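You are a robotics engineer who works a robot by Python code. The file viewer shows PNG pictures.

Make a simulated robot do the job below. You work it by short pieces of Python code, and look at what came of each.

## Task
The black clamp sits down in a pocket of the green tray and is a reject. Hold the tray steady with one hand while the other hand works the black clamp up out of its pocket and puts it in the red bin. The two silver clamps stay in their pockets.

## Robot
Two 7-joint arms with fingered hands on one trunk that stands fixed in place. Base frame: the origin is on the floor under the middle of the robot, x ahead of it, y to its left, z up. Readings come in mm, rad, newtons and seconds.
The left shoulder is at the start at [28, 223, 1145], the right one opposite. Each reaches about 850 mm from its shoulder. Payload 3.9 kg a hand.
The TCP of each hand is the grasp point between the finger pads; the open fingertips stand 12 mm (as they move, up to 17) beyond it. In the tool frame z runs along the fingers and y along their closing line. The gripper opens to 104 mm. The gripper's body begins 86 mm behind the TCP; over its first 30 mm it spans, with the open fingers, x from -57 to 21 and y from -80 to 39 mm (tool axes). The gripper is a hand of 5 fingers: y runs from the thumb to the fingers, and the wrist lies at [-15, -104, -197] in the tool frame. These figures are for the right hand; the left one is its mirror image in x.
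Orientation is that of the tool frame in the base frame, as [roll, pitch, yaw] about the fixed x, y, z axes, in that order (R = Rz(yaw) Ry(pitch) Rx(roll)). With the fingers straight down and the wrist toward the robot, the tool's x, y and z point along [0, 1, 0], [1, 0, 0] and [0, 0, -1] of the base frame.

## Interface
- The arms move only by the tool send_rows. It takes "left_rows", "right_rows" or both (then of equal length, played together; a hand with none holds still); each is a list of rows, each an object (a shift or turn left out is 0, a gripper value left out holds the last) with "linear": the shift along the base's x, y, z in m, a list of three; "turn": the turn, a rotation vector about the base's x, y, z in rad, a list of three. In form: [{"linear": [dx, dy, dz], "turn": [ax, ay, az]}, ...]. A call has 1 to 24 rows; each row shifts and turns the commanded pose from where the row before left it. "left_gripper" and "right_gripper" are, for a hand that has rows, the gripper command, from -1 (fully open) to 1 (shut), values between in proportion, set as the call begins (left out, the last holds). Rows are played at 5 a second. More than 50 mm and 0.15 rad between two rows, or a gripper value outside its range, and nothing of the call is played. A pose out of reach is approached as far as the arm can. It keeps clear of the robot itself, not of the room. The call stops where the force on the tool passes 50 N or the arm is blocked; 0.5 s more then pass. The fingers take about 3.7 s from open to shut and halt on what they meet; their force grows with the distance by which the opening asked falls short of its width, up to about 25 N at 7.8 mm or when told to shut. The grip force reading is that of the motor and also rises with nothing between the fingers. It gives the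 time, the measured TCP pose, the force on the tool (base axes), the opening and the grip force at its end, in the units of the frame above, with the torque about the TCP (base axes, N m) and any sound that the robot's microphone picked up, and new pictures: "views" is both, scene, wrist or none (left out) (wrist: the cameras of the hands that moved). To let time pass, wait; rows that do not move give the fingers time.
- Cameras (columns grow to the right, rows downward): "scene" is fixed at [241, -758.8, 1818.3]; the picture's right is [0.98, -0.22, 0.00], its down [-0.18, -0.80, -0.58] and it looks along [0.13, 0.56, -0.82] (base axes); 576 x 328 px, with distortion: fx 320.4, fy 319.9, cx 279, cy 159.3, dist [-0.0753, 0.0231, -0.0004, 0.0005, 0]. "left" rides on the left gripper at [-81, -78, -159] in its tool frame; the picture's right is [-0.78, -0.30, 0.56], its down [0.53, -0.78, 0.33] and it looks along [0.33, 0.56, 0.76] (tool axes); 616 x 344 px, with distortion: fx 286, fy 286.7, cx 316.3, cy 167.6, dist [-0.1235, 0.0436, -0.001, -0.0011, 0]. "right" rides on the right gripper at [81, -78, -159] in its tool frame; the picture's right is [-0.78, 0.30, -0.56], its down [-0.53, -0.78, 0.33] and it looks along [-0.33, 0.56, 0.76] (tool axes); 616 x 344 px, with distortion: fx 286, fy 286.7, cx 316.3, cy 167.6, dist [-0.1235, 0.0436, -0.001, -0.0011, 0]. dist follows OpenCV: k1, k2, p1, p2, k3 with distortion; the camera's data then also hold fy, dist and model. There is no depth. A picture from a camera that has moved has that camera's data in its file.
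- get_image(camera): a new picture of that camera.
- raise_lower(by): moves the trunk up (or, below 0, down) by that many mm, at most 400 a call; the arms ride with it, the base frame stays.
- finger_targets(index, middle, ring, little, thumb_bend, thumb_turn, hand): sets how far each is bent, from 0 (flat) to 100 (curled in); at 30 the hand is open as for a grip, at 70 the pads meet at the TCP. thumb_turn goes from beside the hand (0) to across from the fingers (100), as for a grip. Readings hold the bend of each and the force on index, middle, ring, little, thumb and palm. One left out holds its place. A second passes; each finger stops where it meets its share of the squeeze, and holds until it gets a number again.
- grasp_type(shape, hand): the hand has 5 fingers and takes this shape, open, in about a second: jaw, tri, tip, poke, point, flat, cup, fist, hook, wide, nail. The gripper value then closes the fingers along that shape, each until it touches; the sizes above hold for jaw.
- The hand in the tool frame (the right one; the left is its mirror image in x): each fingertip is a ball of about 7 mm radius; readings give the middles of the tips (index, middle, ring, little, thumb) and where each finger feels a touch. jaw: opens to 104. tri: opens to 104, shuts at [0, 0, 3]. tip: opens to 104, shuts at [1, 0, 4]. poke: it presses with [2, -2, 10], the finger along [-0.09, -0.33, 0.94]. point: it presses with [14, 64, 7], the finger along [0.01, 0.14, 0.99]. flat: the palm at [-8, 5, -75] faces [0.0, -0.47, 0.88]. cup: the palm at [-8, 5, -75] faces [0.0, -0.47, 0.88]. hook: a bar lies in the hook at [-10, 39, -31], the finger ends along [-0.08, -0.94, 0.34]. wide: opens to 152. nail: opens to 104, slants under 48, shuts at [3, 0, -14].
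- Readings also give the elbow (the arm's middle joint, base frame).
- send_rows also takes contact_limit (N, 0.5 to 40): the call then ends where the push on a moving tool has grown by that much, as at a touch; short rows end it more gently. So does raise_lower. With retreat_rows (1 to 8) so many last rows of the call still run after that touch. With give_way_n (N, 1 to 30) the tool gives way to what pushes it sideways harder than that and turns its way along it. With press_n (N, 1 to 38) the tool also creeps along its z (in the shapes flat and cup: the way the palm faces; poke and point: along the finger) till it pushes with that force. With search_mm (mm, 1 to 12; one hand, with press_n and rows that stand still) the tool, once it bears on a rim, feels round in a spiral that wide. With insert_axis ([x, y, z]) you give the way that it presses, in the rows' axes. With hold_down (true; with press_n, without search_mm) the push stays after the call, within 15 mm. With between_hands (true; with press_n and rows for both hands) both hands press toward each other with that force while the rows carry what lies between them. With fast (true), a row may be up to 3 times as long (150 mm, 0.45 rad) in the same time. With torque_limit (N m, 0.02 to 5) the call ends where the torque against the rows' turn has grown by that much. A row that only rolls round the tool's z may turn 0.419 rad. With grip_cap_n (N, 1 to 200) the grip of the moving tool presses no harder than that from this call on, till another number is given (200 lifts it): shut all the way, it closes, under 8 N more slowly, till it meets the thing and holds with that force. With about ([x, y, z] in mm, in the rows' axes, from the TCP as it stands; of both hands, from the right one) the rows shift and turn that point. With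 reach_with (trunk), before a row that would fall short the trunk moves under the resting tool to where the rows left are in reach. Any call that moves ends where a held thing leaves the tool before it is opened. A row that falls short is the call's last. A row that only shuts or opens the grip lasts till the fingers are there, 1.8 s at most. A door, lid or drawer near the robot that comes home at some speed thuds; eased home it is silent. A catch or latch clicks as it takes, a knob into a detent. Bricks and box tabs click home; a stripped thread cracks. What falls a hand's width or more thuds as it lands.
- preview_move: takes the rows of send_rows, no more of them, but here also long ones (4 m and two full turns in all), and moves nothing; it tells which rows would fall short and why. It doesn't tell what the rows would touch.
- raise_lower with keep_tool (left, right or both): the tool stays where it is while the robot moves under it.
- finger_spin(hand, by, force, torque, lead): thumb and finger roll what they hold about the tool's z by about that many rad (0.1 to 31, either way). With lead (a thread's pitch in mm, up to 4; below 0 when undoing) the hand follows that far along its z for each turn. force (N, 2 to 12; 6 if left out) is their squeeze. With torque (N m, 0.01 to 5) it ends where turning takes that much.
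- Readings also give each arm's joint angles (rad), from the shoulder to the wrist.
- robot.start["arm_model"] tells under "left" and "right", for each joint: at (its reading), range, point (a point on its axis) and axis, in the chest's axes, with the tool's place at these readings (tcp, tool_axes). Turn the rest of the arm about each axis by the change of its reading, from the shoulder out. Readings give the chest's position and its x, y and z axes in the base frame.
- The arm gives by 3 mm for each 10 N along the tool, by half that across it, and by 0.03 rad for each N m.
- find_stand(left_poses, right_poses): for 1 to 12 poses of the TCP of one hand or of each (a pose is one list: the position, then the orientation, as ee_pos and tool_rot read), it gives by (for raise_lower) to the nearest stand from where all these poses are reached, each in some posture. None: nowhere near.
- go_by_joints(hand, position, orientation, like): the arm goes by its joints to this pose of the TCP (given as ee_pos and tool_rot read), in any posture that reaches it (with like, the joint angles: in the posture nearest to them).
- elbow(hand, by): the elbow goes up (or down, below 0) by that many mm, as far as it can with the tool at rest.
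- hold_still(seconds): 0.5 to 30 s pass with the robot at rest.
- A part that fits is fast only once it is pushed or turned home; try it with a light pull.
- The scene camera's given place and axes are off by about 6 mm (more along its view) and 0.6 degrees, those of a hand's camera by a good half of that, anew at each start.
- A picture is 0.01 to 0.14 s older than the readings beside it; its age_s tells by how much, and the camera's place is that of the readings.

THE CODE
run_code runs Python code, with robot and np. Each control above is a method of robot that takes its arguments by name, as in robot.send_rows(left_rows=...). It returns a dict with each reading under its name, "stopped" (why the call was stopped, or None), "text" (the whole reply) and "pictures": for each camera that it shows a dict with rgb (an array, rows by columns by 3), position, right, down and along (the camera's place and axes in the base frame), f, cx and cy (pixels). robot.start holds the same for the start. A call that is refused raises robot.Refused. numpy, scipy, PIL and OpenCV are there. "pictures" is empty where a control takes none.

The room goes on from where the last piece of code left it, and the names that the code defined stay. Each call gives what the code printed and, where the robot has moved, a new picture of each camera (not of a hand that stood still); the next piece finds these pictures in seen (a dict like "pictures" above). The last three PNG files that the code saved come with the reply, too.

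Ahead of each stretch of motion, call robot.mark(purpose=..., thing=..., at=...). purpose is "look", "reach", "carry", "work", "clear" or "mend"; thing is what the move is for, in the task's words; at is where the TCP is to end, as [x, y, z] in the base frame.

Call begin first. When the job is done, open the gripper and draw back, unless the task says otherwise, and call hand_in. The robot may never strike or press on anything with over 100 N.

Request:
begin()

```text
The code runs in /workdir/runs/start0.
time: 0.0
left_ee_pos: [432.4, -50.9, 1312.8]
left_tool_rot: [3.14, -0.002, 1.571]
left_ft_force: [-0.7, 0.0, 0.6]
left_torque: [0.0, 0.01, -0.01]
left_opening: 103.5
left_grip_force: 0.0
left_shape: jaw
left_bend: [30.0, 30.0, 30.0, 30.0, 30.0, 97.0]
left_finger forces: [0.1, 0.1, 0.0, 0.1, 0.1, 0.0]
left_fingertips: [[-6.5, 57.9, 2.9], [11.0, 58.4, 4.1], [27.7, 60.2, 0.0], [42.9, 56.6, -19.0], [0.4, -59.4, 1.8]]
left_joint angles: [2.288, 0.051, -1.204, 1.229, 1.452, -1.918, 1.161]
left_elbow: [283.3, 222.2, 1351.9]
right_ee_pos: [275.3, -340.1, 1371.7]
right_tool_rot: [3.141, -0.001, 1.57]
right_ft_force: [-0.6, -0.2, -0.4]
right_torque: [-0.05, -0.01, -0.02]
right_opening: 103.8
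right_grip_force: 0.1
right_shape: jaw
right_bend: [30.0, 30.0, 30.0, 30.0, 30.0, 97.0]
right_finger forces: [0.0, 0.1, 0.1, 0.0, 0.0, 0.0]
right_fingertips: [[5.7, 58.0, 2.9], [-10.7, 58.5, 4.1], [-27.6, 59.1, -0.1], [-42.9, 56.6, -19.4], [0.4, -58.9, 2.5]]
right_joint angles: [0.316, 2.253, 0.709, 1.607, -0.932, 1.728, -2.683]
right_elbow: [-11.5, -468.2, 1359.5]
trunk travel left (down, up): [-262.0, 129.0]
chest position: [-12.3, -2.5, 1145.9]
chest axes: [[0.9981, -0.0001, -0.0615], [0.0002, 1.0, 0.0018], [0.0615, -0.0018, 0.9981]]
at 0 s; pictures: scene, right, left
```

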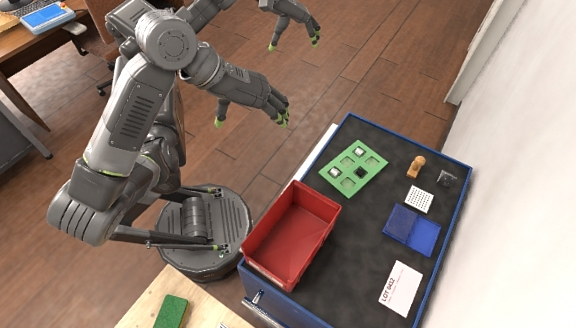

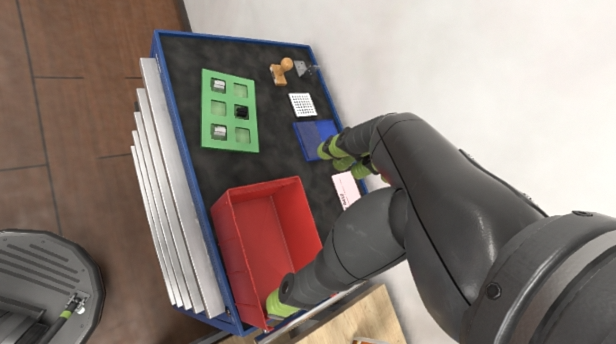

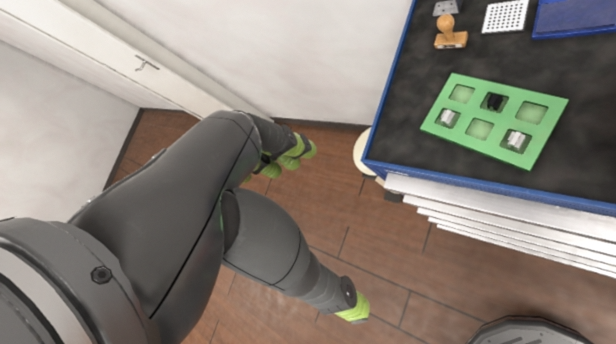

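```python
from PIL import Image
import cv2
print(robot.start.keys())
P=robot.start['pictures']
for k,v in P.items():
    print(k,{a:b for a,b in v.items() if a!='rgb'})
def crop(p,box,s,name):
    im=Image.fromarray(p['rgb']).crop(box)
    im=im.resize((im.width*s,im.height*s),Image.BICUBIC); im.save(name)
crop(P['scene'],(300,120,420,220),8,'a.png')
crop(P['right'],(180,55,280,165),8,'b.png')
crop(P['left'],(410,60,580,180),6,'c.png')
print(robot.start['arm_model'])
```

```text
dict_keys(['stopped', 'text', 'time', 'left_ee_pos', 'left_tool_rot', 'left_ft_force', 'left_torque', 'left_opening', 'left_grip_force', 'left_shape', 'left_bend', 'left_finger forces', 'left_fingertips', 'left_joint angles', 'left_elbow', 'right_ee_pos', 'right_tool_rot', 'right_ft_force', 'right_torque', 'right_opening', 'right_grip_force', 'right_shape', 'right_bend', 'right_finger forces', 'right_fingertips', 'right_joint angles', 'right_elbow', 'trunk travel left (down, up)', 'chest position', 'chest axes', 'pictures', 'arm_model'])
scene {'position': array([ 241. , -758.8, 1818.3]), 'right': array([ 0.9759, -0.218 ,  0.    ]), 'down': array([-0.1782, -0.7976, -0.5762]), 'along': array([ 0.1256,  0.5624, -0.8173]), 'f': 320.4, 'cx': 279.0, 'cy': 159.3, 'fy': 319.9, 'dist': array([-0.0753,  0.0231, -0.0004,  0.0005,  0.    ]), 'model': 'radial', 'age_s': 0.095}
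right {'position': array([ 194.7, -258.4, 1529.8]), 'right': array([ 0.2962, -0.7765,  0.5561]), 'down': array([-0.7766, -0.5348, -0.3331]), 'along': array([ 0.5561, -0.3331, -0.7614]), 'f': 286.0, 'cx': 316.3, 'cy': 167.6, 'fy': 286.7, 'dist': array([-0.1235,  0.0436, -0.001 , -0.0011,  0.    ]), 'model': 'radial', 'age_s': 0.047}
left {'position': array([ 353.6, -131.3, 1472. ]), 'right': array([-0.2954, -0.7759, -0.5574]), 'down': array([-0.7774,  0.5344, -0.3319]), 'along': array([ 0.5553,  0.3353, -0.761 ]), 'f': 286.0, 'cx': 316.3, 'cy': 167.6, 'fy': 286.7, 'dist': array([-0.1235,  0.0436, -0.001 , -0.0011,  0.    ]), 'model': 'radial', 'age_s': 0.046}
{'left': {'at': [2.28743, 0.05079, -1.2048, 1.22941, 1.45246, -1.91794, 1.15977], 'range': [[-1.15192, 2.96706], [-0.40143, 2.56563], [-2.56563, 2.56563], [0.03491, 2.51327], [-2.86234, 2.86234], [-2.00713, 2.00713], [-3.00197, 3.00197]], 'point': [[40.0, 155.6, 0.3], [40.0, 225.1, 0.2], [114.1, 230.2, 64.7], [282.8, 223.5, 221.1], [304.5, 147.4, 280.3], [317.7, -29.6, 384.1], [353.5, -29.7, 342.3]], 'axis': [[-0.0001, -1.0, 0.0018], [-0.6568, 0.0014, 0.7541], [-0.7531, -0.0519, -0.6559], [0.627, -0.3588, -0.6915], [-0.0642, 0.8608, -0.5048], [-0.6969, -0.4007, -0.5947], [-0.6498, 0.002, 0.7601]], 'slides': [False, False, False, False, False, False, False], 'tcp': [434.1, -45.1, 193.7], 'tool_axes': [[0.0003, 1.0, -0.0024], [0.9981, -0.0001, 0.0615], [0.0615, -0.0024, -0.9981]]}, 'right': {'at': [0.31678, 2.2527, 0.70878, 1.60675, -0.93253, 1.72875, -2.68222], 'range': [[-1.15192, 2.96706], [-0.40143, 2.56563], [-2.56563, 2.56563], [0.03491, 2.51327], [-2.86234, 2.86234], [-2.00713, 2.00713], [-3.00197, 3.00197]], 'point': [[40.0, -151.4, 0.9], [40.0, -221.0, 1.0], [20.7, -297.2, 60.0], [-13.0, -466.7, 212.0], [38.7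, -439.4, 291.7], [156.1, -349.1, 434.3], [191.8, -349.2, 392.5]], 'axis': [[-0.0001, -1.0, 0.0018], [-0.9503, -0.0005, -0.3114], [-0.1963, -0.7753, 0.6003], [-0.802, 0.4792, 0.3566], [0.5708, 0.4391, 0.6938], [-0.3366, 0.8959, -0.29], [0.6498, -0.0019, -0.7601]], 'slides': [False, False, False, False, False, False, False], 'tcp': [272.5, -334.6, 243.9], 'tool_axes': [[0.0004, 1.0, -0.0021], [0.9981, -0.0003, 0.0616], [0.0616, -0.0021, -0.9981]]}}
at 0 s; pictures: a.png, b.png, c.png
```

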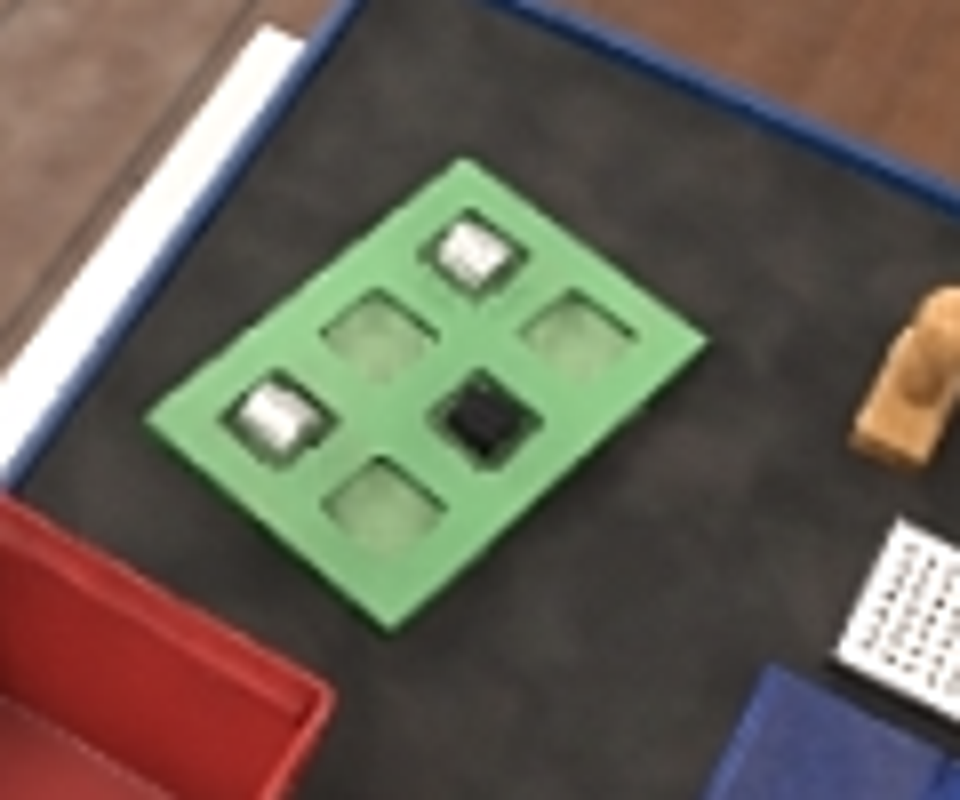

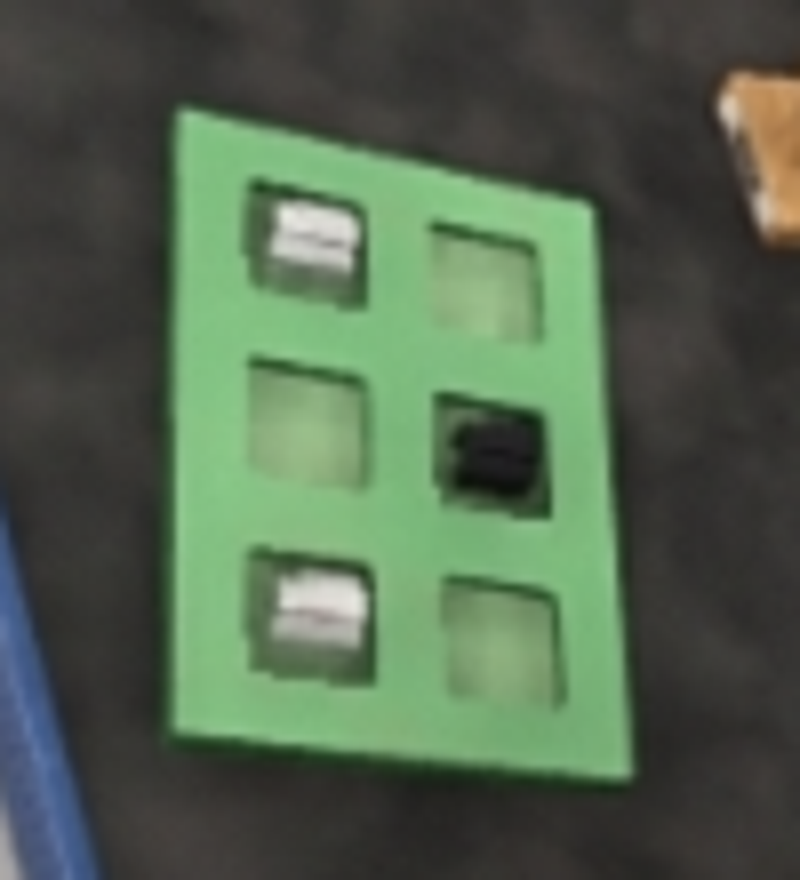

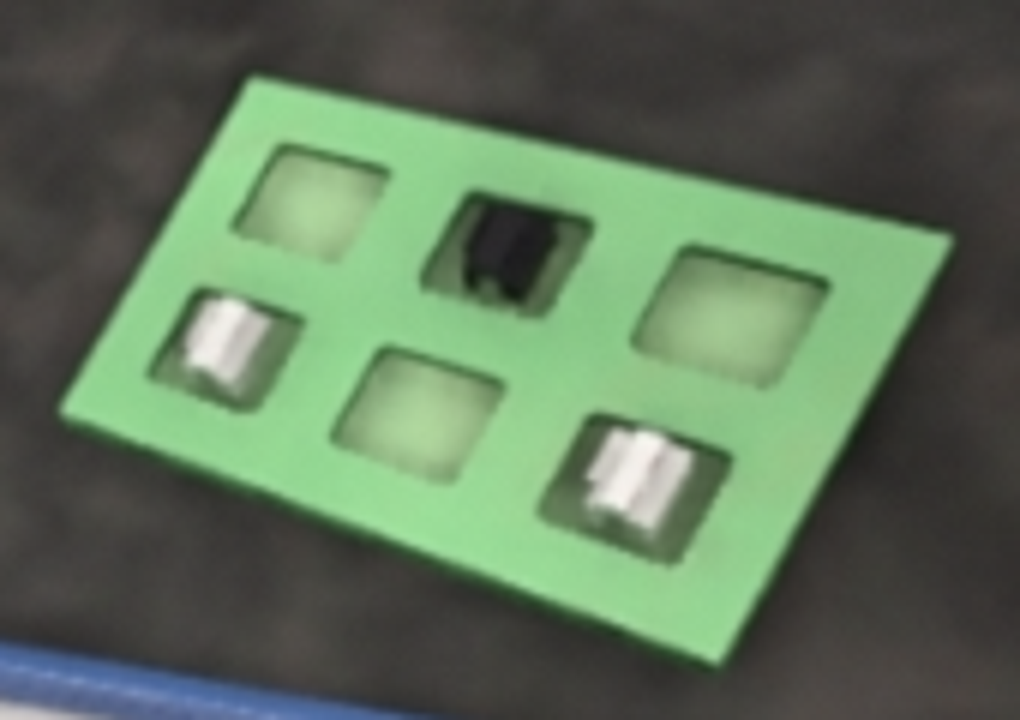

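```python
np.set_printoptions(precision=3,suppress=True,linewidth=160)
def ray(p,u,v):
    K=np.array([[p['f'],0,p['cx']],[0,p['fy'],p['cy']],[0,0,1]])
    x,y=cv2.undistortPoints(np.array([[[u,v]]],float),K,np.array(p['dist']))[0,0]
    d=x*p['right']+y*p['down']+p['along']
    return np.array(p['position']),d/np.linalg.norm(d)
def proj(p,X):
    X=np.atleast_2d(np.array(X,float))-p['position']
    c=np.stack([X@p['right'],X@p['down'],X@p['along']],1)
    K=np.array([[p['f'],0,p['cx']],[0,p['fy'],p['cy']],[0,0,1]])
    return cv2.projectPoints(c,np.zeros(3),np.zeros(3),K,np.array(p['dist']))[0][:,0]
def tri(rs):
    A=np.zeros((3,3));b=np.zeros(3)
    for o,d in rs:
        M=np.eye(3)-np.outer(d,d);A+=M;b+=M@o
    X=np.linalg.solve(A,b)
    return X,[round(float(np.linalg.norm(np.cross(X-o,d))),1) for o,d in rs]
def onz(p,u,v,z):
    o,d=ray(p,u,v);return o+d*(z-o[2])/d[2]
def un(box,s,q): return (box[0]+q[0]/s-0.5,box[1]+q[1]/s-0.5)
S=[(463,156),(710,341),(392,632),(145,420),(481,415),(472,250),(277,412)]
R=[(180,107),(594,203),(634,777),(170,733),(498,455),(315,235),(320,608)]
L=[(59,410),(250,76),(955,236),(722,665),(510,245),(225,337),(640,475)]
C=[]
for s,r,l in zip(S,R,L):
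    rs=[ray(P['scene'],*un((300,120),8,s)),ray(P['right'],*un((180,55),8,r)),ray(P['left'],*un((410,60),6,l))]
    X,e=tri(rs);C.append(X);print(X,e,tri(rs[1:]))
C=np.array(C)
for i in range(4): 
    d=C[(i+1)%4]-C[i];print(np.linalg.norm(d),np.degrees(np.arctan2(d[1],d[0])))
crop(P['scene'],(220,100,490,328),4,'a.png')
crop(P['right'],(130,20,400,344),4,'b.png')
crop(P['left'],(340,0,616,280),4,'c.png')
```

```text
[ 656.807 -144.274  964.731] [3.7, 1.9, 3.6] (array([ 658.027, -143.772,  966.101]), [2.2, 2.2])
[ 723.01  -256.974  964.817] [4.9, 2.7, 4.2] (array([ 721.229, -255.579,  970.581]), [2.4, 2.4])
[ 547.82  -357.604  968.05 ] [4.1, 3.4, 3.2] (array([ 545.094, -354.11 ,  977.731]), [2.0, 2.0])
[ 482.602 -245.365  965.681] [2.1, 3.0, 2.4] (array([ 480.137, -243.963,  974.736]), [2.0, 2.0])
[ 613.447 -275.703  972.368] [3.9, 2.6, 4.2] (array([ 613.057, -274.623,  976.457]), [2.8, 2.8])
[ 639.883 -197.498  972.871] [4.8, 2.3, 4.3] (array([ 641.01 , -196.796,  975.34 ]), [2.4, 2.4])
[ 533.202 -258.779  975.75 ] [3.5, 2.7, 3.2] (array([ 531.964, -257.482,  982.155]), [2.2, 2.2])
130.70639025447522 -59.56905643162732
202.06035001228804 -150.1267424047133
129.83289771192742 120.15930465812473
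201.41456014260697 30.126578926102344
at 0 s; pictures: a.png, b.png, c.png
```

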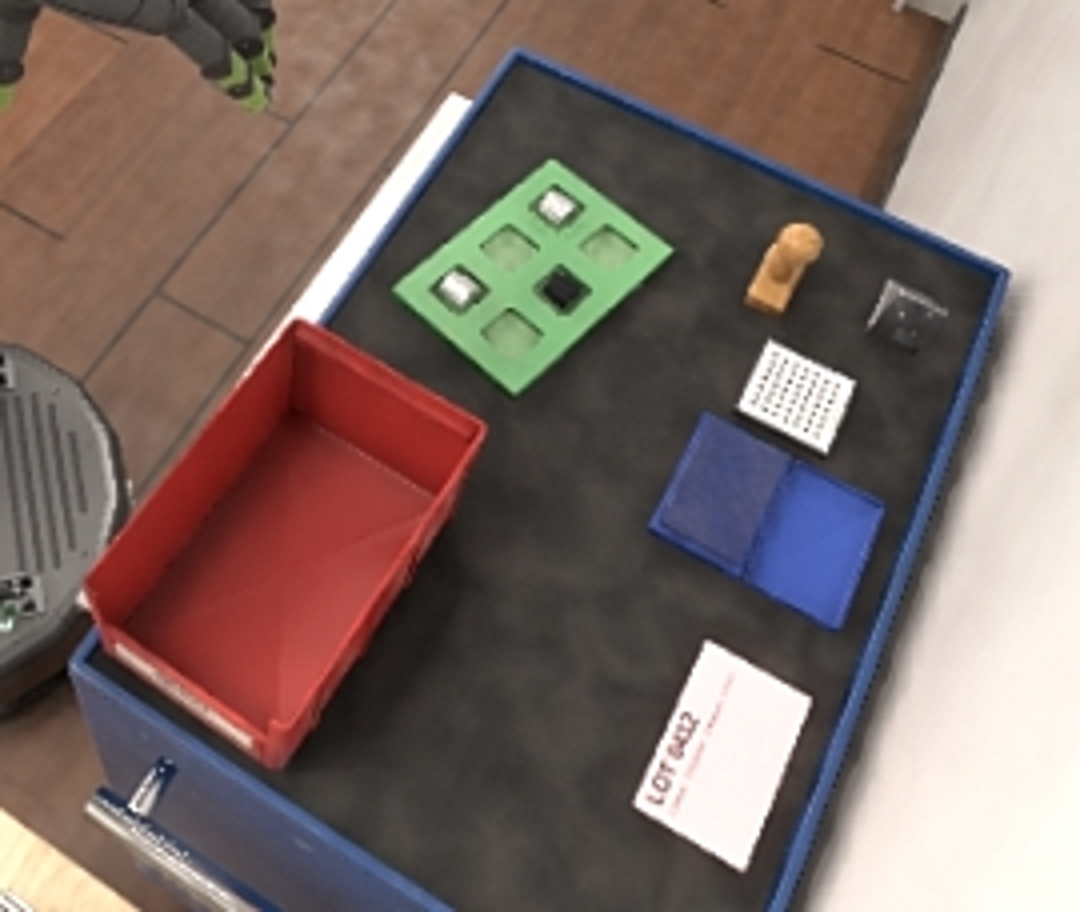

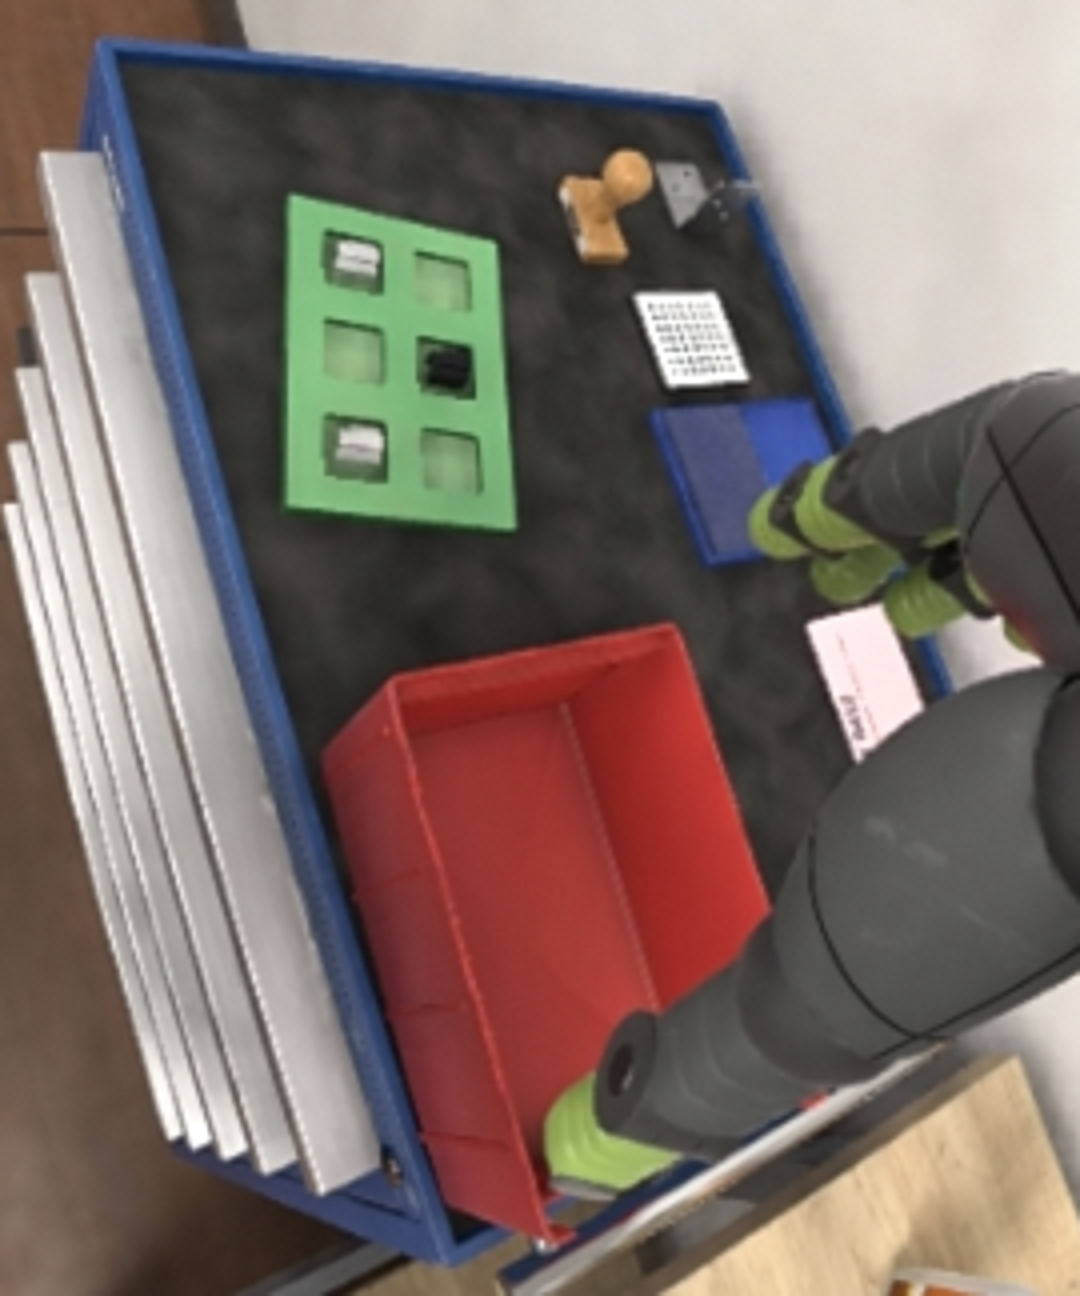

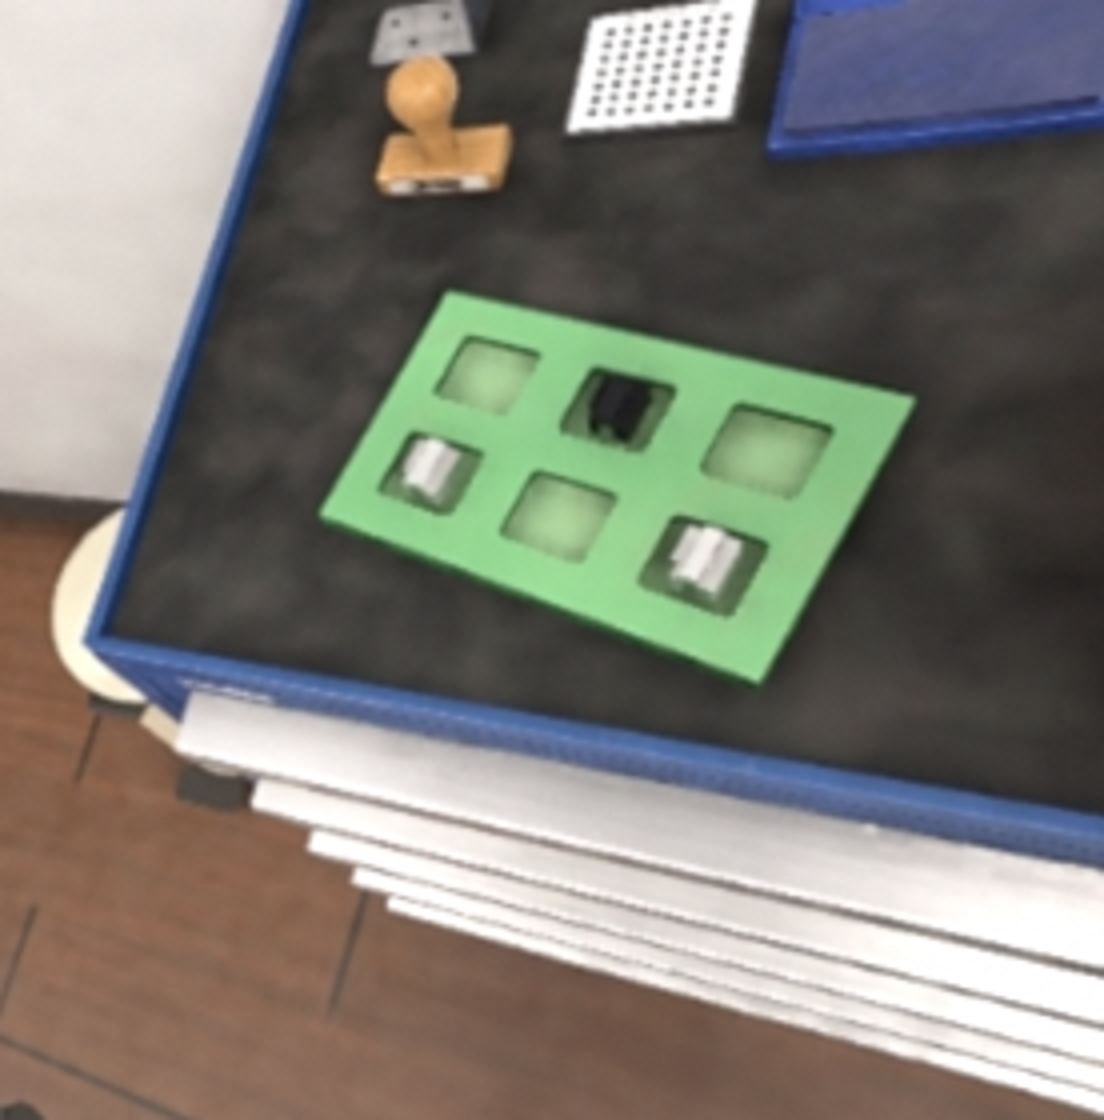

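```python
def avg(cam,n=6):
    ps=[robot.get_image(camera=cam)['pictures'][cam] for _ in range(n)]
    p=dict(ps[-1]);p['rgb']=np.mean([q['rgb'].astype(float) for q in ps],0).round().astype(np.uint8);return p
A={c:avg(c,3) for c in ['scene','right','left']}
def gam(p,g=0.55):
    q=dict(p);q['rgb']=(255*(p['rgb']/255.)**g).astype(np.uint8);return q
def mont(items,name,s=16):
    ims=[]
    for p,X,h in items:
        u,v=proj(p,X)[0];u=int(round(u));v=int(round(v))
        ims.append(np.array(Image.fromarray(p['rgb']).crop((u-h,v-h,u+h,v+h)).resize((400,400),Image.BICUBIC)))
    rows=[np.hstack(ims[i:i+3]) for i in range(0,len(ims),3)]
    Image.fromarray(np.vstack(rows)).save(name)
mont([(gam(A[c]) if i==4 else A[c],C[i],h) for c,h in [('scene',12),('right',13),('left',19)] for i in (4,5,6)],'a.png')
# bin
for s,r in [((297,320),(392,680)),((487,427),(675,624)),((292,408),(400,745)),((435,495),(565,703))]:
    print(tri([ray(P['scene'],*un((220,100),4,s)),ray(P['right'],*un((130,20),4,r))]))
for s,r,l in [((517,50),(100,40),(86,640)),((802,242),(627,176),(422,90)),((773,340),(634,293),(567,134)),((738,408),(668,389),(733,120))]:
    print(tri([ray(P['scene'],*un((220,100),4,s)),ray(P['right'],*un((130,20),4,r)),ray(P['left'],*un((340,0),4,l))]))
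```

```text
(array([ 382.192, -320.733, 1075.518]), [2.7, 2.7])
(array([ 481.728, -426.843, 1076.91 ]), [2.7, 2.7])
(array([ 378.698, -349.235, 1008.154]), [8.1, 8.1])
(array([ 462.929, -423.45 ,  974.135]), [4.4, 4.4])
(array([676.271,  -8.63 , 955.076]), [3.9, 2.0, 3.9])
(array([ 795.511, -300.739, 1014.352]), [3.8, 3.3, 4.8])
(array([ 765.936, -351.658,  959.583]), [3.7, 3.5, 3.5])
(array([ 711.844, -402.301,  961.645]), [4.0, 2.7, 4.2])
at 0 s; pictures: a.png
```

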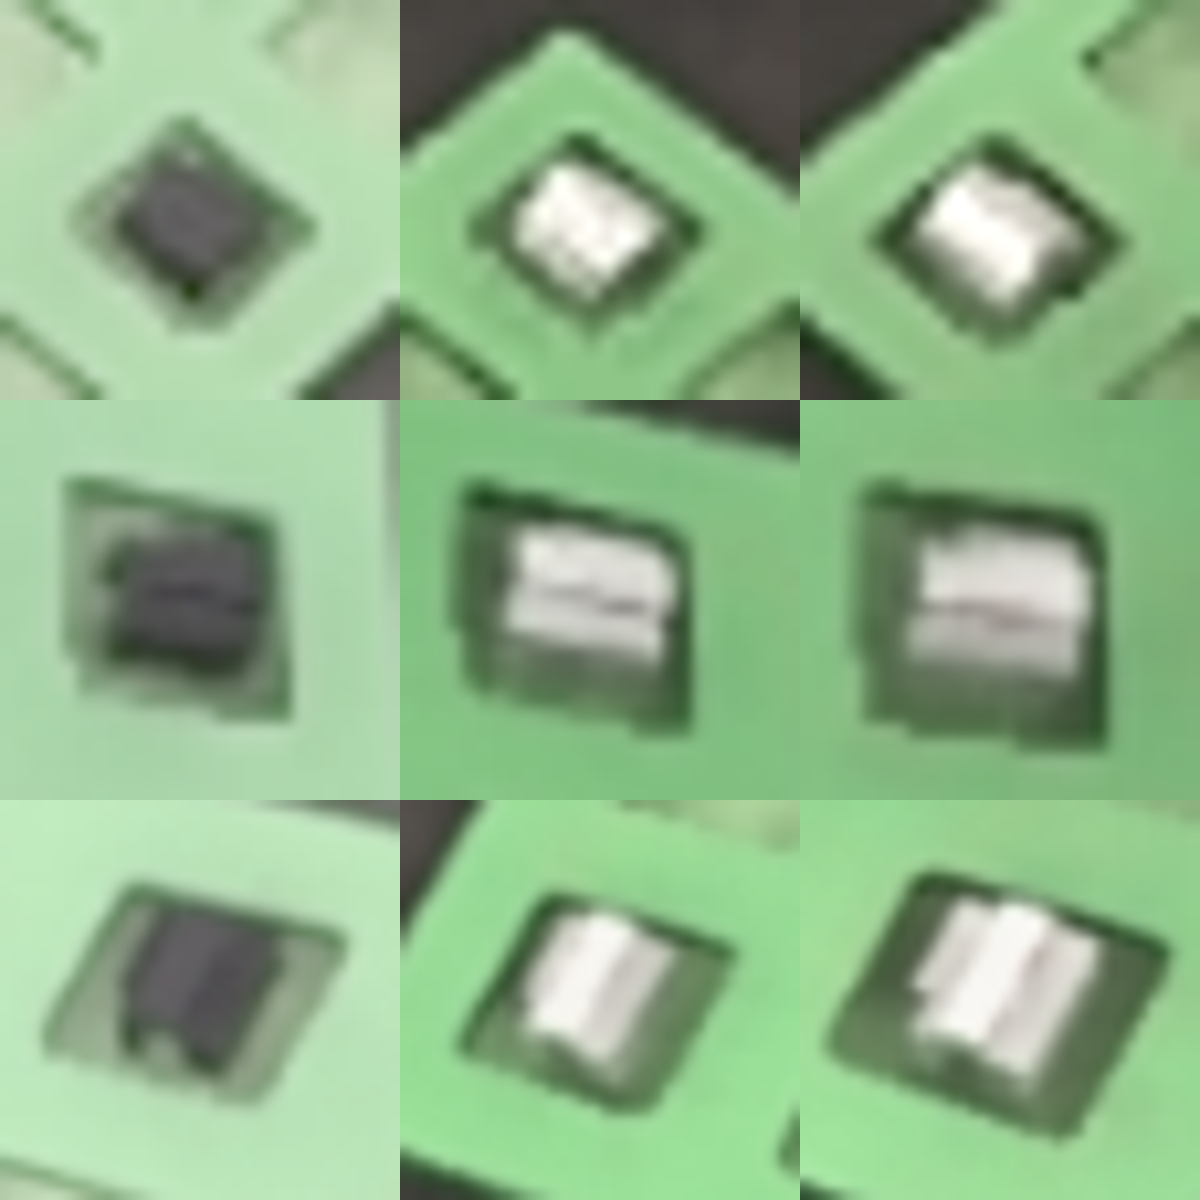

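```python
from scipy.spatial.transform import Rotation as Rot
last=robot.start
def Rm(psi,t=0,side=0):
    psi,t,side=np.radians([psi,t,side])
    y0=np.array([np.cos(psi),np.sin(psi),0]);x0=np.array([-np.sin(psi),np.cos(psi),0]);z0=np.array([0,0,-1.])
    M=np.stack([x0,y0*np.cos(t)-z0*np.sin(t),z0*np.cos(t)+y0*np.sin(t)],1)
    return Rot.from_rotvec(y0*side).as_matrix()@M
def pose(h,r=None):
    r=r or last
    return np.array(r[h+'_ee_pos'],float),Rot.from_euler('xyz',r[h+'_tool_rot']).as_matrix()
def mkrows(h,p1,R1=None,n=10,via=None,ease=True):
    p0,R0=pose(h);p1=np.array(p1,float)
    rv=np.zeros(3) if R1 is None else Rot.from_matrix(R1@R0.T).as_rotvec()
    t=np.linspace(0,1,n+1);s=(0.3*t+0.7*(3*t**2-2*t**3)) if ease else t
    c=(p0+p1)/2 if via is None else np.array(via,float)
    pts=[(1-a)**2*p0+2*a*(1-a)*c+a*a*p1 for a in s]
    return [{'linear':((pts[i+1]-pts[i])/1000).tolist(),'turn':(rv*(s[i+1]-s[i])).tolist()} for i in range(n)]
O=C[:4].mean(0);U=np.array([np.cos(np.radians(30.1)),np.sin(np.radians(30.1)),0]);V=np.array([U[1],-U[0],0]);Z=np.array([0,0,1.])
T=lambda u,v,z=0:O+u*U+v*V+z*Z
RL=Rm(-55,28);RR=Rm(30.1)
pokeL=np.array([-2,-2,10.])
pL=T(31,-20,45)-RL@pokeL;pR=T(-2,27,75)
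print(pL,pR)
lr=mkrows('left',pL,RL,16,via=[pL[0]-30,pL[1]+50,1180]);rr=mkrows('right',pR,RR,16,via=[pR[0]-20,pR[1]-30,1260])
print(robot.preview_move(left_rows=lr,right_rows=rr)['text'])
print(robot.preview_move(left_rows=lr+[{'linear':[0,0,-0.05]},{'linear':[0,0,0]}],right_rows=rr+[{'linear':[0,0,0]},{'linear':[0,0,-0.07]}])['text'])
```

```text
[ 619.308 -214.658 1020.588] [ 614.37  -275.416 1040.82 ]
right hand would fall short: row 11, 12, 13, 14, 16 (row 11: joint 1, 7 at its end (1 is at the shoulder); short by 7.0 mm and 0.017 rad; another posture of the arm reaches the last pose; with reach_with the robot looks for a place from which the rows are in reach)
left fingertips at the last pose, as now bent (base frame): [[645.0, -259.0, 1046.0], [660.0, -250.0, 1045.0], [673.0, -240.0, 1049.0], [679.0, -222.0, 1065.0], [590.0, -170.0, 992.0]]
right fingertips at the last pose, as now bent (base frame): [[661.0, -239.0, 1039.0], [670.0, -254.0, 1038.0], [679.0, -268.0, 1042.0], [685.0, -282.0, 1061.0], [563.0, -303.0, 1040.0]]
right hand would fall short: row 11, 12, 13, 14, 15, 16, 17, 18 (row 11: joint 1, 7 at its end (1 is at the shoulder); short by 7.0 mm and 0.017 rad; another posture of the arm reaches the last pose; with reach_with the robot looks for a place from which the rows are in reach)
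left fingertips at the last pose, as now bent (base frame): [[645.0, -259.0, 996.0], [660.0, -250.0, 995.0], [673.0, -240.0, 999.0], [679.0, -222.0, 1015.0], [590.0, -170.0, 942.0]]
right fingertips at the last pose, as now bent (base frame): [[661.0, -239.0, 969.0], [670.0, -254.0, 968.0], [679.0, -268.0, 972.0], [685.0, -282.0, 991.0], [563.0, -303.0, 970.0]]
at 0 s; pictures: scene
```

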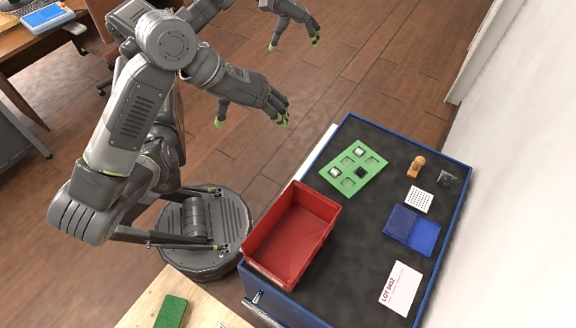

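```python
from scipy.optimize import least_squares
AM=robot.start['arm_model']
def fk(h,q,r=None,full=False):
    r=r or last;m=AM[h];Rr=np.eye(3);t=np.zeros(3);pts=[]
    for i in range(7):
        a=np.array(m['axis'][i]);a=a/np.linalg.norm(a);p=np.array(m['point'][i])
        pts.append(Rr@p+t)
        Ri=Rot.from_rotvec(a*(q[i]-m['at'][i])).as_matrix()
        t=Rr@(p-Ri@p)+t;Rr=Rr@Ri
    Cc=np.array(r['chest axes']).T;c=np.array(r['chest position'])
    p=Cc@(Rr@np.array(m['tcp'])+t)+c;M=Cc@Rr@np.array(m['tool_axes']).T
    return (p,M,np.array([Cc@x+c for x in pts])) if full else (p,M)
def ik(h,p,M,q0,w=0.0):
    rg=np.array(AM[h]['range'])
    def f(q):
        a,B=fk(h,q);return np.r_[(a-p)/100,Rot.from_matrix(B@M.T).as_rotvec()*2,(w+1e-3)*(q-q0)]
    s=least_squares(f,np.clip(q0,rg[:,0]+.02,rg[:,1]-.02),bounds=(rg[:,0]+.01,rg[:,1]-.01),max_nfev=60)
    return s.x,np.linalg.norm(s.fun[:6])
rng=np.random.default_rng(0);rg=np.array(AM['right']['range'])
sol=[]
for i in range(60):
    q,e=ik('right',T(-2,27,15),RR,rng.uniform(rg[:,0],rg[:,1]))
    if e<2e-3: sol.append(q)
for q in sorted(sol,key=lambda q:(q[5]>0,q[2])): print(q,fk('right',q,full=True)[2][3])
print(robot.start['right_joint angles'])
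```

```text
[ 1.878  0.852 -1.864  1.343  1.803 -0.86  -0.084] [ 252.26  -457.433 1194.399]
[ 1.696  0.869 -1.565  1.343  1.635 -0.988 -0.061] [ 253.891 -460.806 1158.511]
[ 1.49   0.845 -1.226  1.343  1.462 -1.135 -0.064] [ 257.711 -456.096 1118.011]
[ 1.275  0.755 -0.836  1.343  1.252 -1.32  -0.107] [ 265.366 -437.19  1069.665]
[ 1.199  0.694 -0.673  1.343  1.152 -1.404 -0.14 ] [ 269.935 -423.491 1049.145]
[ 1.136  0.62  -0.515  1.343  1.044 -1.489 -0.184] [ 275.351 -405.86  1029.623]
[ 1.064  0.467 -0.256  1.343  0.833 -1.633 -0.289] [ 286.364 -366.631 1001.628]
[ 1.057  0.445 -0.222  1.343  0.802 -1.651 -0.306] [ 287.99  -360.513  998.606]
[ 1.052  0.144  0.188  1.343  0.365 -1.831 -0.581] [ 309.097 -274.294  983.087]
[-0.995  2.402  0.79   1.343  2.188 -0.645 -0.227] [ 253.639 -433.731 1255.48 ]
[-1.142  2.324  1.068  1.343  1.943 -0.769 -0.124] [ 252.13  -450.438 1220.162]
[ 1.97  -0.356  2.02   1.343 -1.296 -1.282 -1.572] [ 326.258 -126.352 1239.455]
[ 2.107 -0.271  2.271  1.343 -1.483 -1.117 -1.604] [ 317.997 -150.562 1278.541]
[ 2.177 -0.204  2.417  1.343 -1.605 -1.014 -1.607] [ 312.065 -170.171 1298.887]
[ 2.237 -0.128  2.556  1.343 -1.734 -0.91  -1.595] [ 305.683 -192.744 1315.699]
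[ 2.237  0.655 -2.556  1.342 -0.697  0.559  2.774] [ 256.437 -414.314 1281.741]
[ 2.237  0.655 -2.556  1.342 -0.697  0.559  2.774] [ 256.437 -414.314 1281.741]
[ 2.202  0.692 -2.473  1.342 -0.811  0.593  2.84 ] [ 255.124 -423.003 1271.197]
[ 2.087  0.778 -2.233  1.342 -1.068  0.698  2.968] [ 252.773 -442.047 1240.32 ]
[ 1.183  0.678 -0.635  1.343 -2.014  1.424  2.992] [ 271.17  -419.658 1044.425]
[ 1.183  0.678 -0.635  1.343 -2.014  1.424  2.992] [ 271.17  -419.657 1044.425]
[ 1.183  0.678 -0.635  1.343 -2.014  1.424  2.992] [ 271.17  -419.657 1044.425]
[ 1.103  0.565 -0.414  1.343 -2.174  1.546  2.922] [ 279.33  -392.229 1017.987]
[ 1.101  0.562 -0.408  1.343 -2.179  1.549  2.92 ] [ 279.582 -391.345 1017.311]
[ 1.052  0.42  -0.186  1.343 -2.373  1.671  2.816] [ 289.768 -353.823  995.681]
[ 1.063  0.097  0.252  1.343 -2.852  1.849  2.509] [ 312.284 -260.173  984.865]
[-0.857  2.556  0.451  1.342 -0.475  0.511  2.633] [ 259.222 -397.409 1298.368]
[-0.88   2.52   0.519  1.342 -0.592  0.534  2.709] [ 257.712 -406.276 1290.162]
[-0.892  2.503  0.553  1.342 -0.646  0.546  2.743] [ 257.031 -410.424 1285.922]
[ 1.235 -0.218  0.752  1.343  2.852  1.849  2.107] [ 330.928 -166.253 1032.489]
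[-1.01   2.392  0.82   1.342 -0.984  0.659  2.929] [ 253.396 -435.981 1251.639]
[ 1.339 -0.305  0.959  1.343  2.647  1.794  1.97 ] [ 334.789 -140.733 1063.326]
[ 1.531 -0.391  1.293  1.343  2.363  1.665  1.795] [ 336.769 -116.42  1117.952]
[ 1.531 -0.391  1.293  1.343  2.363  1.665  1.795] [ 336.769 -116.419 1117.954]
[ 2.136 -0.246  2.329  1.343  1.612  1.077  1.534] [ 315.761 -157.856 1286.854]
[ 2.137 -0.245  2.331  1.343  1.61   1.075  1.534] [ 315.649 -158.215 1287.244]
[ 2.174 -0.207  2.41   1.343  1.543  1.019  1.534] [ 312.368 -169.212 1297.994]
[ 2.228 -0.14   2.534  1.343  1.428  0.927  1.543] [ 306.694 -189.155 1313.362]
[0.316, 2.253, 0.709, 1.607, -0.932, 1.728, -2.683]
at 0 s; pictures: none, as the robot has not moved
```

```python
q0=np.array(robot.start['right_joint angles'])
pR=T(-2,27,85)
for like in ([1.75,0.86,-1.5,1.35,1.6,-1.1,-0.06],[1.5,0.8,-1.1,1.35,1.4,-1.3,-0.06],[-0.9,2.4,0.79,1.34,2.19,-0.7,-0.23]):
    q1,e=ik('right',pR,RR,np.array(like));print(q1,e)
    for s in np.linspace(0,1,11):
        p,M,pts=fk('right',q0+s*(q1-q0),full=True);print(round(s,1),p.round(),M[:,2].round(2),pts[3].round(),pts[5].round())
# wall from the cart's back edge
print(onz(P['scene'],*un((220,100),4,(1008,272)),957),onz(P['scene'],*un((220,100),4,(780,905)),957))
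print('bin',[onz(P['scene'],*un((220,100),4,q),1076) for q in [(297,320),(487,427),(84,583),(295,722)]])
```

```text
[ 1.779  0.839 -1.476  1.291  1.652 -1.15  -0.069] 1.126955984893343e-07
0.0 [ 275. -337. 1372.] [-0. -0. -1.] [ -12. -470. 1358.] [ 170. -352. 1569.]
0.1 [ 296. -323. 1398.] [ 0.12  0.6  -0.79] [ -25. -499. 1314.] [ 169. -442. 1539.]
0.2 [ 314. -342. 1458.] [ 0.16  0.96 -0.23] [ -25. -523. 1267.] [ 179. -518. 1491.]
0.3 [ 336. -412. 1515.] [0.14 0.88 0.45] [ -11. -540. 1222.] [ 204. -572. 1433.]
0.4 [ 379. -513. 1528.] [0.16 0.4  0.9 ] [  15. -549. 1182.] [ 244. -602. 1373.]
0.5 [ 453. -602. 1480.] [ 0.31 -0.2   0.93] [  51. -551. 1151.] [ 297. -605. 1319.]
0.6 [ 547. -633. 1384.] [ 0.56 -0.61  0.56] [  94. -545. 1131.] [ 357. -582. 1277.]
0.7 [ 632. -589. 1269.] [ 0.76 -0.66  0.  ] [ 140. -531. 1125.] [ 415. -538. 1251.]
0.8 [ 678. -488. 1166.] [ 0.73 -0.43 -0.53] [ 185. -511. 1131.] [ 466. -478. 1239.]
0.9 [ 668. -371. 1091.] [ 0.44 -0.15 -0.88] [ 226. -485. 1150.] [ 506. -410. 1239.]
1.0 [ 614. -275. 1051.] [-0.  0. -1.] [ 259. -454. 1180.] [ 531. -341. 1248.]
[ 1.548  0.79  -1.073  1.291  1.43  -1.328 -0.074] 9.155502509491487e-08
0.0 [ 275. -337. 1372.] [-0. -0. -1.] [ -12. -470. 1358.] [ 170. -352. 1569.]
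0.1 [ 300. -320. 1404.] [ 0.14  0.59 -0.8 ] [ -21. -500. 1314.] [ 169. -438. 1541.]
0.2 [ 318. -338. 1470.] [ 0.19  0.95 -0.24] [ -19. -524. 1268.] [ 178. -510. 1498.]
0.3 [ 335. -409. 1532.] [0.15 0.89 0.44] [  -4. -541. 1222.] [ 201. -565. 1444.]
0.4 [ 370. -516. 1549.] [0.14 0.41 0.9 ] [  21. -550. 1181.] [ 238. -597. 1387.]
0.5 [ 435. -617. 1502.] [ 0.24 -0.22  0.94] [  55. -550. 1146.] [ 287. -604. 1334.]
0.6 [ 524. -662. 1401.] [ 0.46 -0.67  0.58] [  97. -543. 1121.] [ 344. -588. 1291.]
0.7 [ 612. -628. 1280.] [ 0.66 -0.75  0.01] [ 143. -529. 1107.] [ 403. -549. 1261.]
0.8 [ 665. -526. 1170.] [ 0.67 -0.52 -0.53] [ 189. -507. 1105.] [ 457. -492. 1245.]
0.9 [ 665. -394. 1092.] [ 0.43 -0.19 -0.88] [ 233. -478. 1114.] [ 501. -420. 1242.]
1.0 [ 614. -275. 1051.] [-0.  0. -1.] [ 271. -444. 1133.] [ 531. -341. 1248.]
[-0.888  2.42   0.817  1.291  2.24  -0.792 -0.238] 1.5308585503080318e-07
0.0 [ 275. -337. 1372.] [-0. -0. -1.] [ -12. -470. 1358.] [ 170. -352. 1569.]
0.1 [ 308. -245. 1384.] [-0.06  0.45 -0.89] [  13. -466. 1365.] [ 216. -352. 1558.]
0.2 [ 335. -173. 1428.] [-0.16  0.83 -0.54] [  39. -462. 1369.] [ 262. -351. 1543.]
0.3 [ 375. -140. 1489.] [-0.16  0.99 -0.02] [  67. -458. 1370.] [ 306. -350. 1522.]
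0.4 [ 439. -150. 1541.] [0.02 0.87 0.49] [  94. -454. 1368.] [ 348. -349. 1496.]
0.5 [ 525. -195. 1554.] [0.35 0.52 0.78] [ 122. -450. 1362.] [ 388. -348. 1465.]
0.6 [ 613. -255. 1509.] [0.72 0.08 0.69] [ 149. -446. 1353.] [ 425. -347. 1430.]
0.7 [ 677. -305. 1409.] [ 0.93 -0.27  0.26] [ 175. -442. 1340.] [ 458. -346. 1390.]
0.8 [ 700. -328. 1277.] [ 0.85 -0.41 -0.32] [ 200. -438. 1323.] [ 487. -344. 1346.]
0.9 [ 675. -316. 1147.] [ 0.5  -0.29 -0.81] [ 223. -433. 1304.] [ 512. -342. 1298.]
1.0 [ 614. -275. 1051.] [-0.  0. -1.] [ 243. -429. 1282.] [ 531. -341. 1248.]
[ 987.81 -337.67  957.  ] [ 589.171 -728.979  957.   ]
bin [array([ 379.501, -322.333, 1076.   ]), array([ 479.369, -427.837, 1076.   ]), array([ 209.94 , -474.297, 1076.   ]), array([ 313.591, -581.07 , 1076.   ])]
at 0 s; pictures: none, as the robot has not moved
```

```python
def show(r,hs=('left','right')):
    global last;last=r
    print('t',r['time'],'stopped:',r['stopped'])
    for h in hs:
        for k in ('ee_pos','tool_rot','ft_force','torque','opening','grip_force','finger forces','fingertips','bend','joint angles'):
            print(' ',h,k,r.get(h+'_'+k))
    print('  chest',r['chest position'])
pL=T(31,-20,50)-RL@pokeL
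robot.mark(purpose='reach',thing='green tray',at=(pL-50*Z).tolist())
last=robot.grasp_type(shape='poke',hand='left')
lr=mkrows('left',pL,RL,13,via=[pL[0]-40,pL[1]+40,1170])
r=robot.send_rows(left_rows=lr);show(r,['left'])
L1=avg('left',3)
u,v=proj(L1,C[4])[0];print(u,v)
crop(L1,(250,100,490,344),5,'a.png')
```

```text
t 4.8 stopped: None
  left ee_pos [620.4, -213.5, 1023.5]
  left tool_rot [2.654, 0.001, 0.611]
  left ft_force [0.7, -0.5, 0.5]
  left torque [-0.02, 0.03, 0.03]
  left opening 0.2
  left grip_force 0.0
  left finger forces [0.0, 0.1, 0.0, 0.1, 0.0, 0.0]
  left fingertips [[-2.8, 1.1, 3.0], [9.0, -3.8, -47.3], [24.8, -6.6, -54.9], [36.9, -8.6, -61.6], [-5.8, -2.9, -41.0]]
  left bend [71.0, 93.0, 95.0, 96.0, 100.0, 100.0]
  left joint angles [1.578, -0.017, -1.456, 1.018, 1.337, -0.511, 0.141]
  chest [-12.0, -2.9, 1147.5]
395.15232430856577 192.7907212449122
at 5 s; pictures: scene, left, a.png
```

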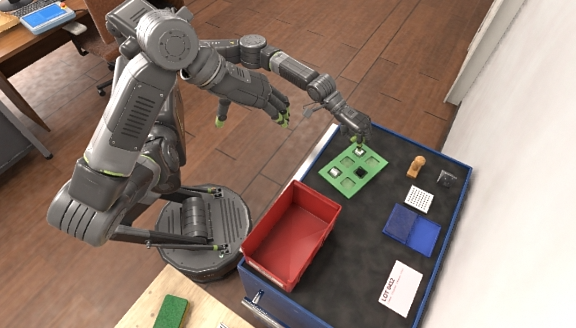

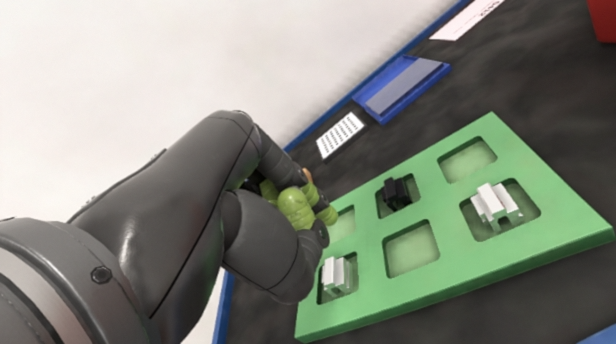

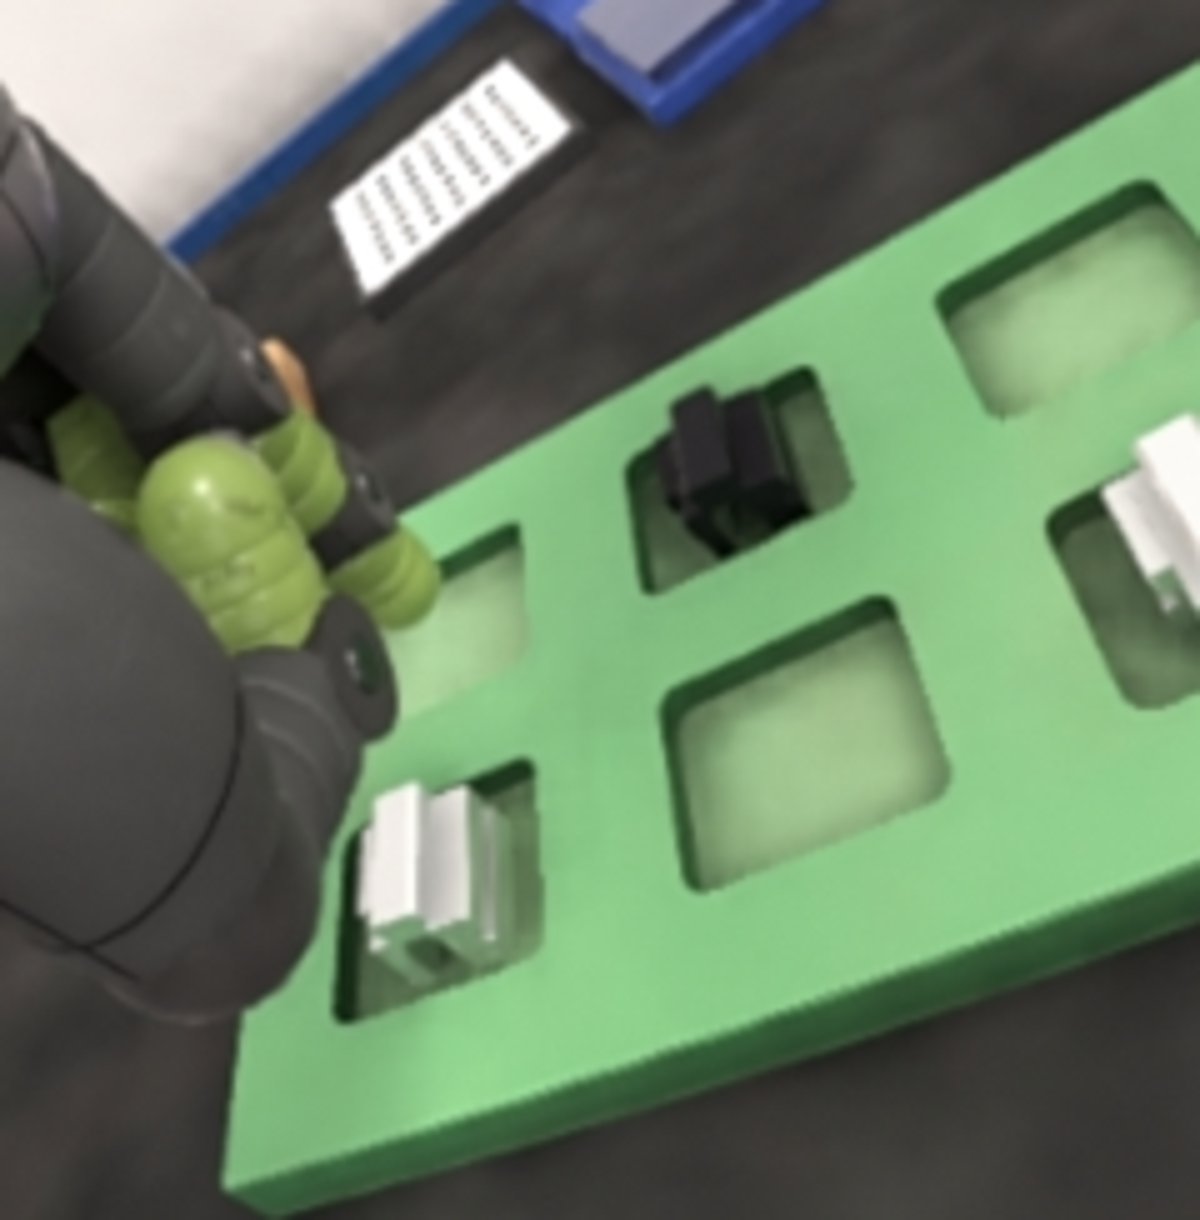

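```python
L1=avg('left',8)
crop(L1,(450,170,550,250),11,'a.png')
crop(gam(L1,0.5),(368,165,428,225),16,'b.png')
crop(L1,(286,100,616,344),4,'c.png')
print({k:v for k,v in L1.items() if k!='rgb'})
```

```text
{'position': array([ 471.9, -141.9, 1126.8]), 'right': array([-0.637, -0.443, -0.631]), 'down': array([ 0.134,  0.742, -0.657]), 'along': array([ 0.759, -0.503, -0.413]), 'f': 286.0, 'cx': 316.3, 'cy': 167.6, 'fy': 286.7, 'dist': array([-0.123,  0.044, -0.001, -0.001,  0.   ]), 'model': 'radial', 'age_s': 0.021}
at 5 s; pictures: a.png, b.png, c.png
```

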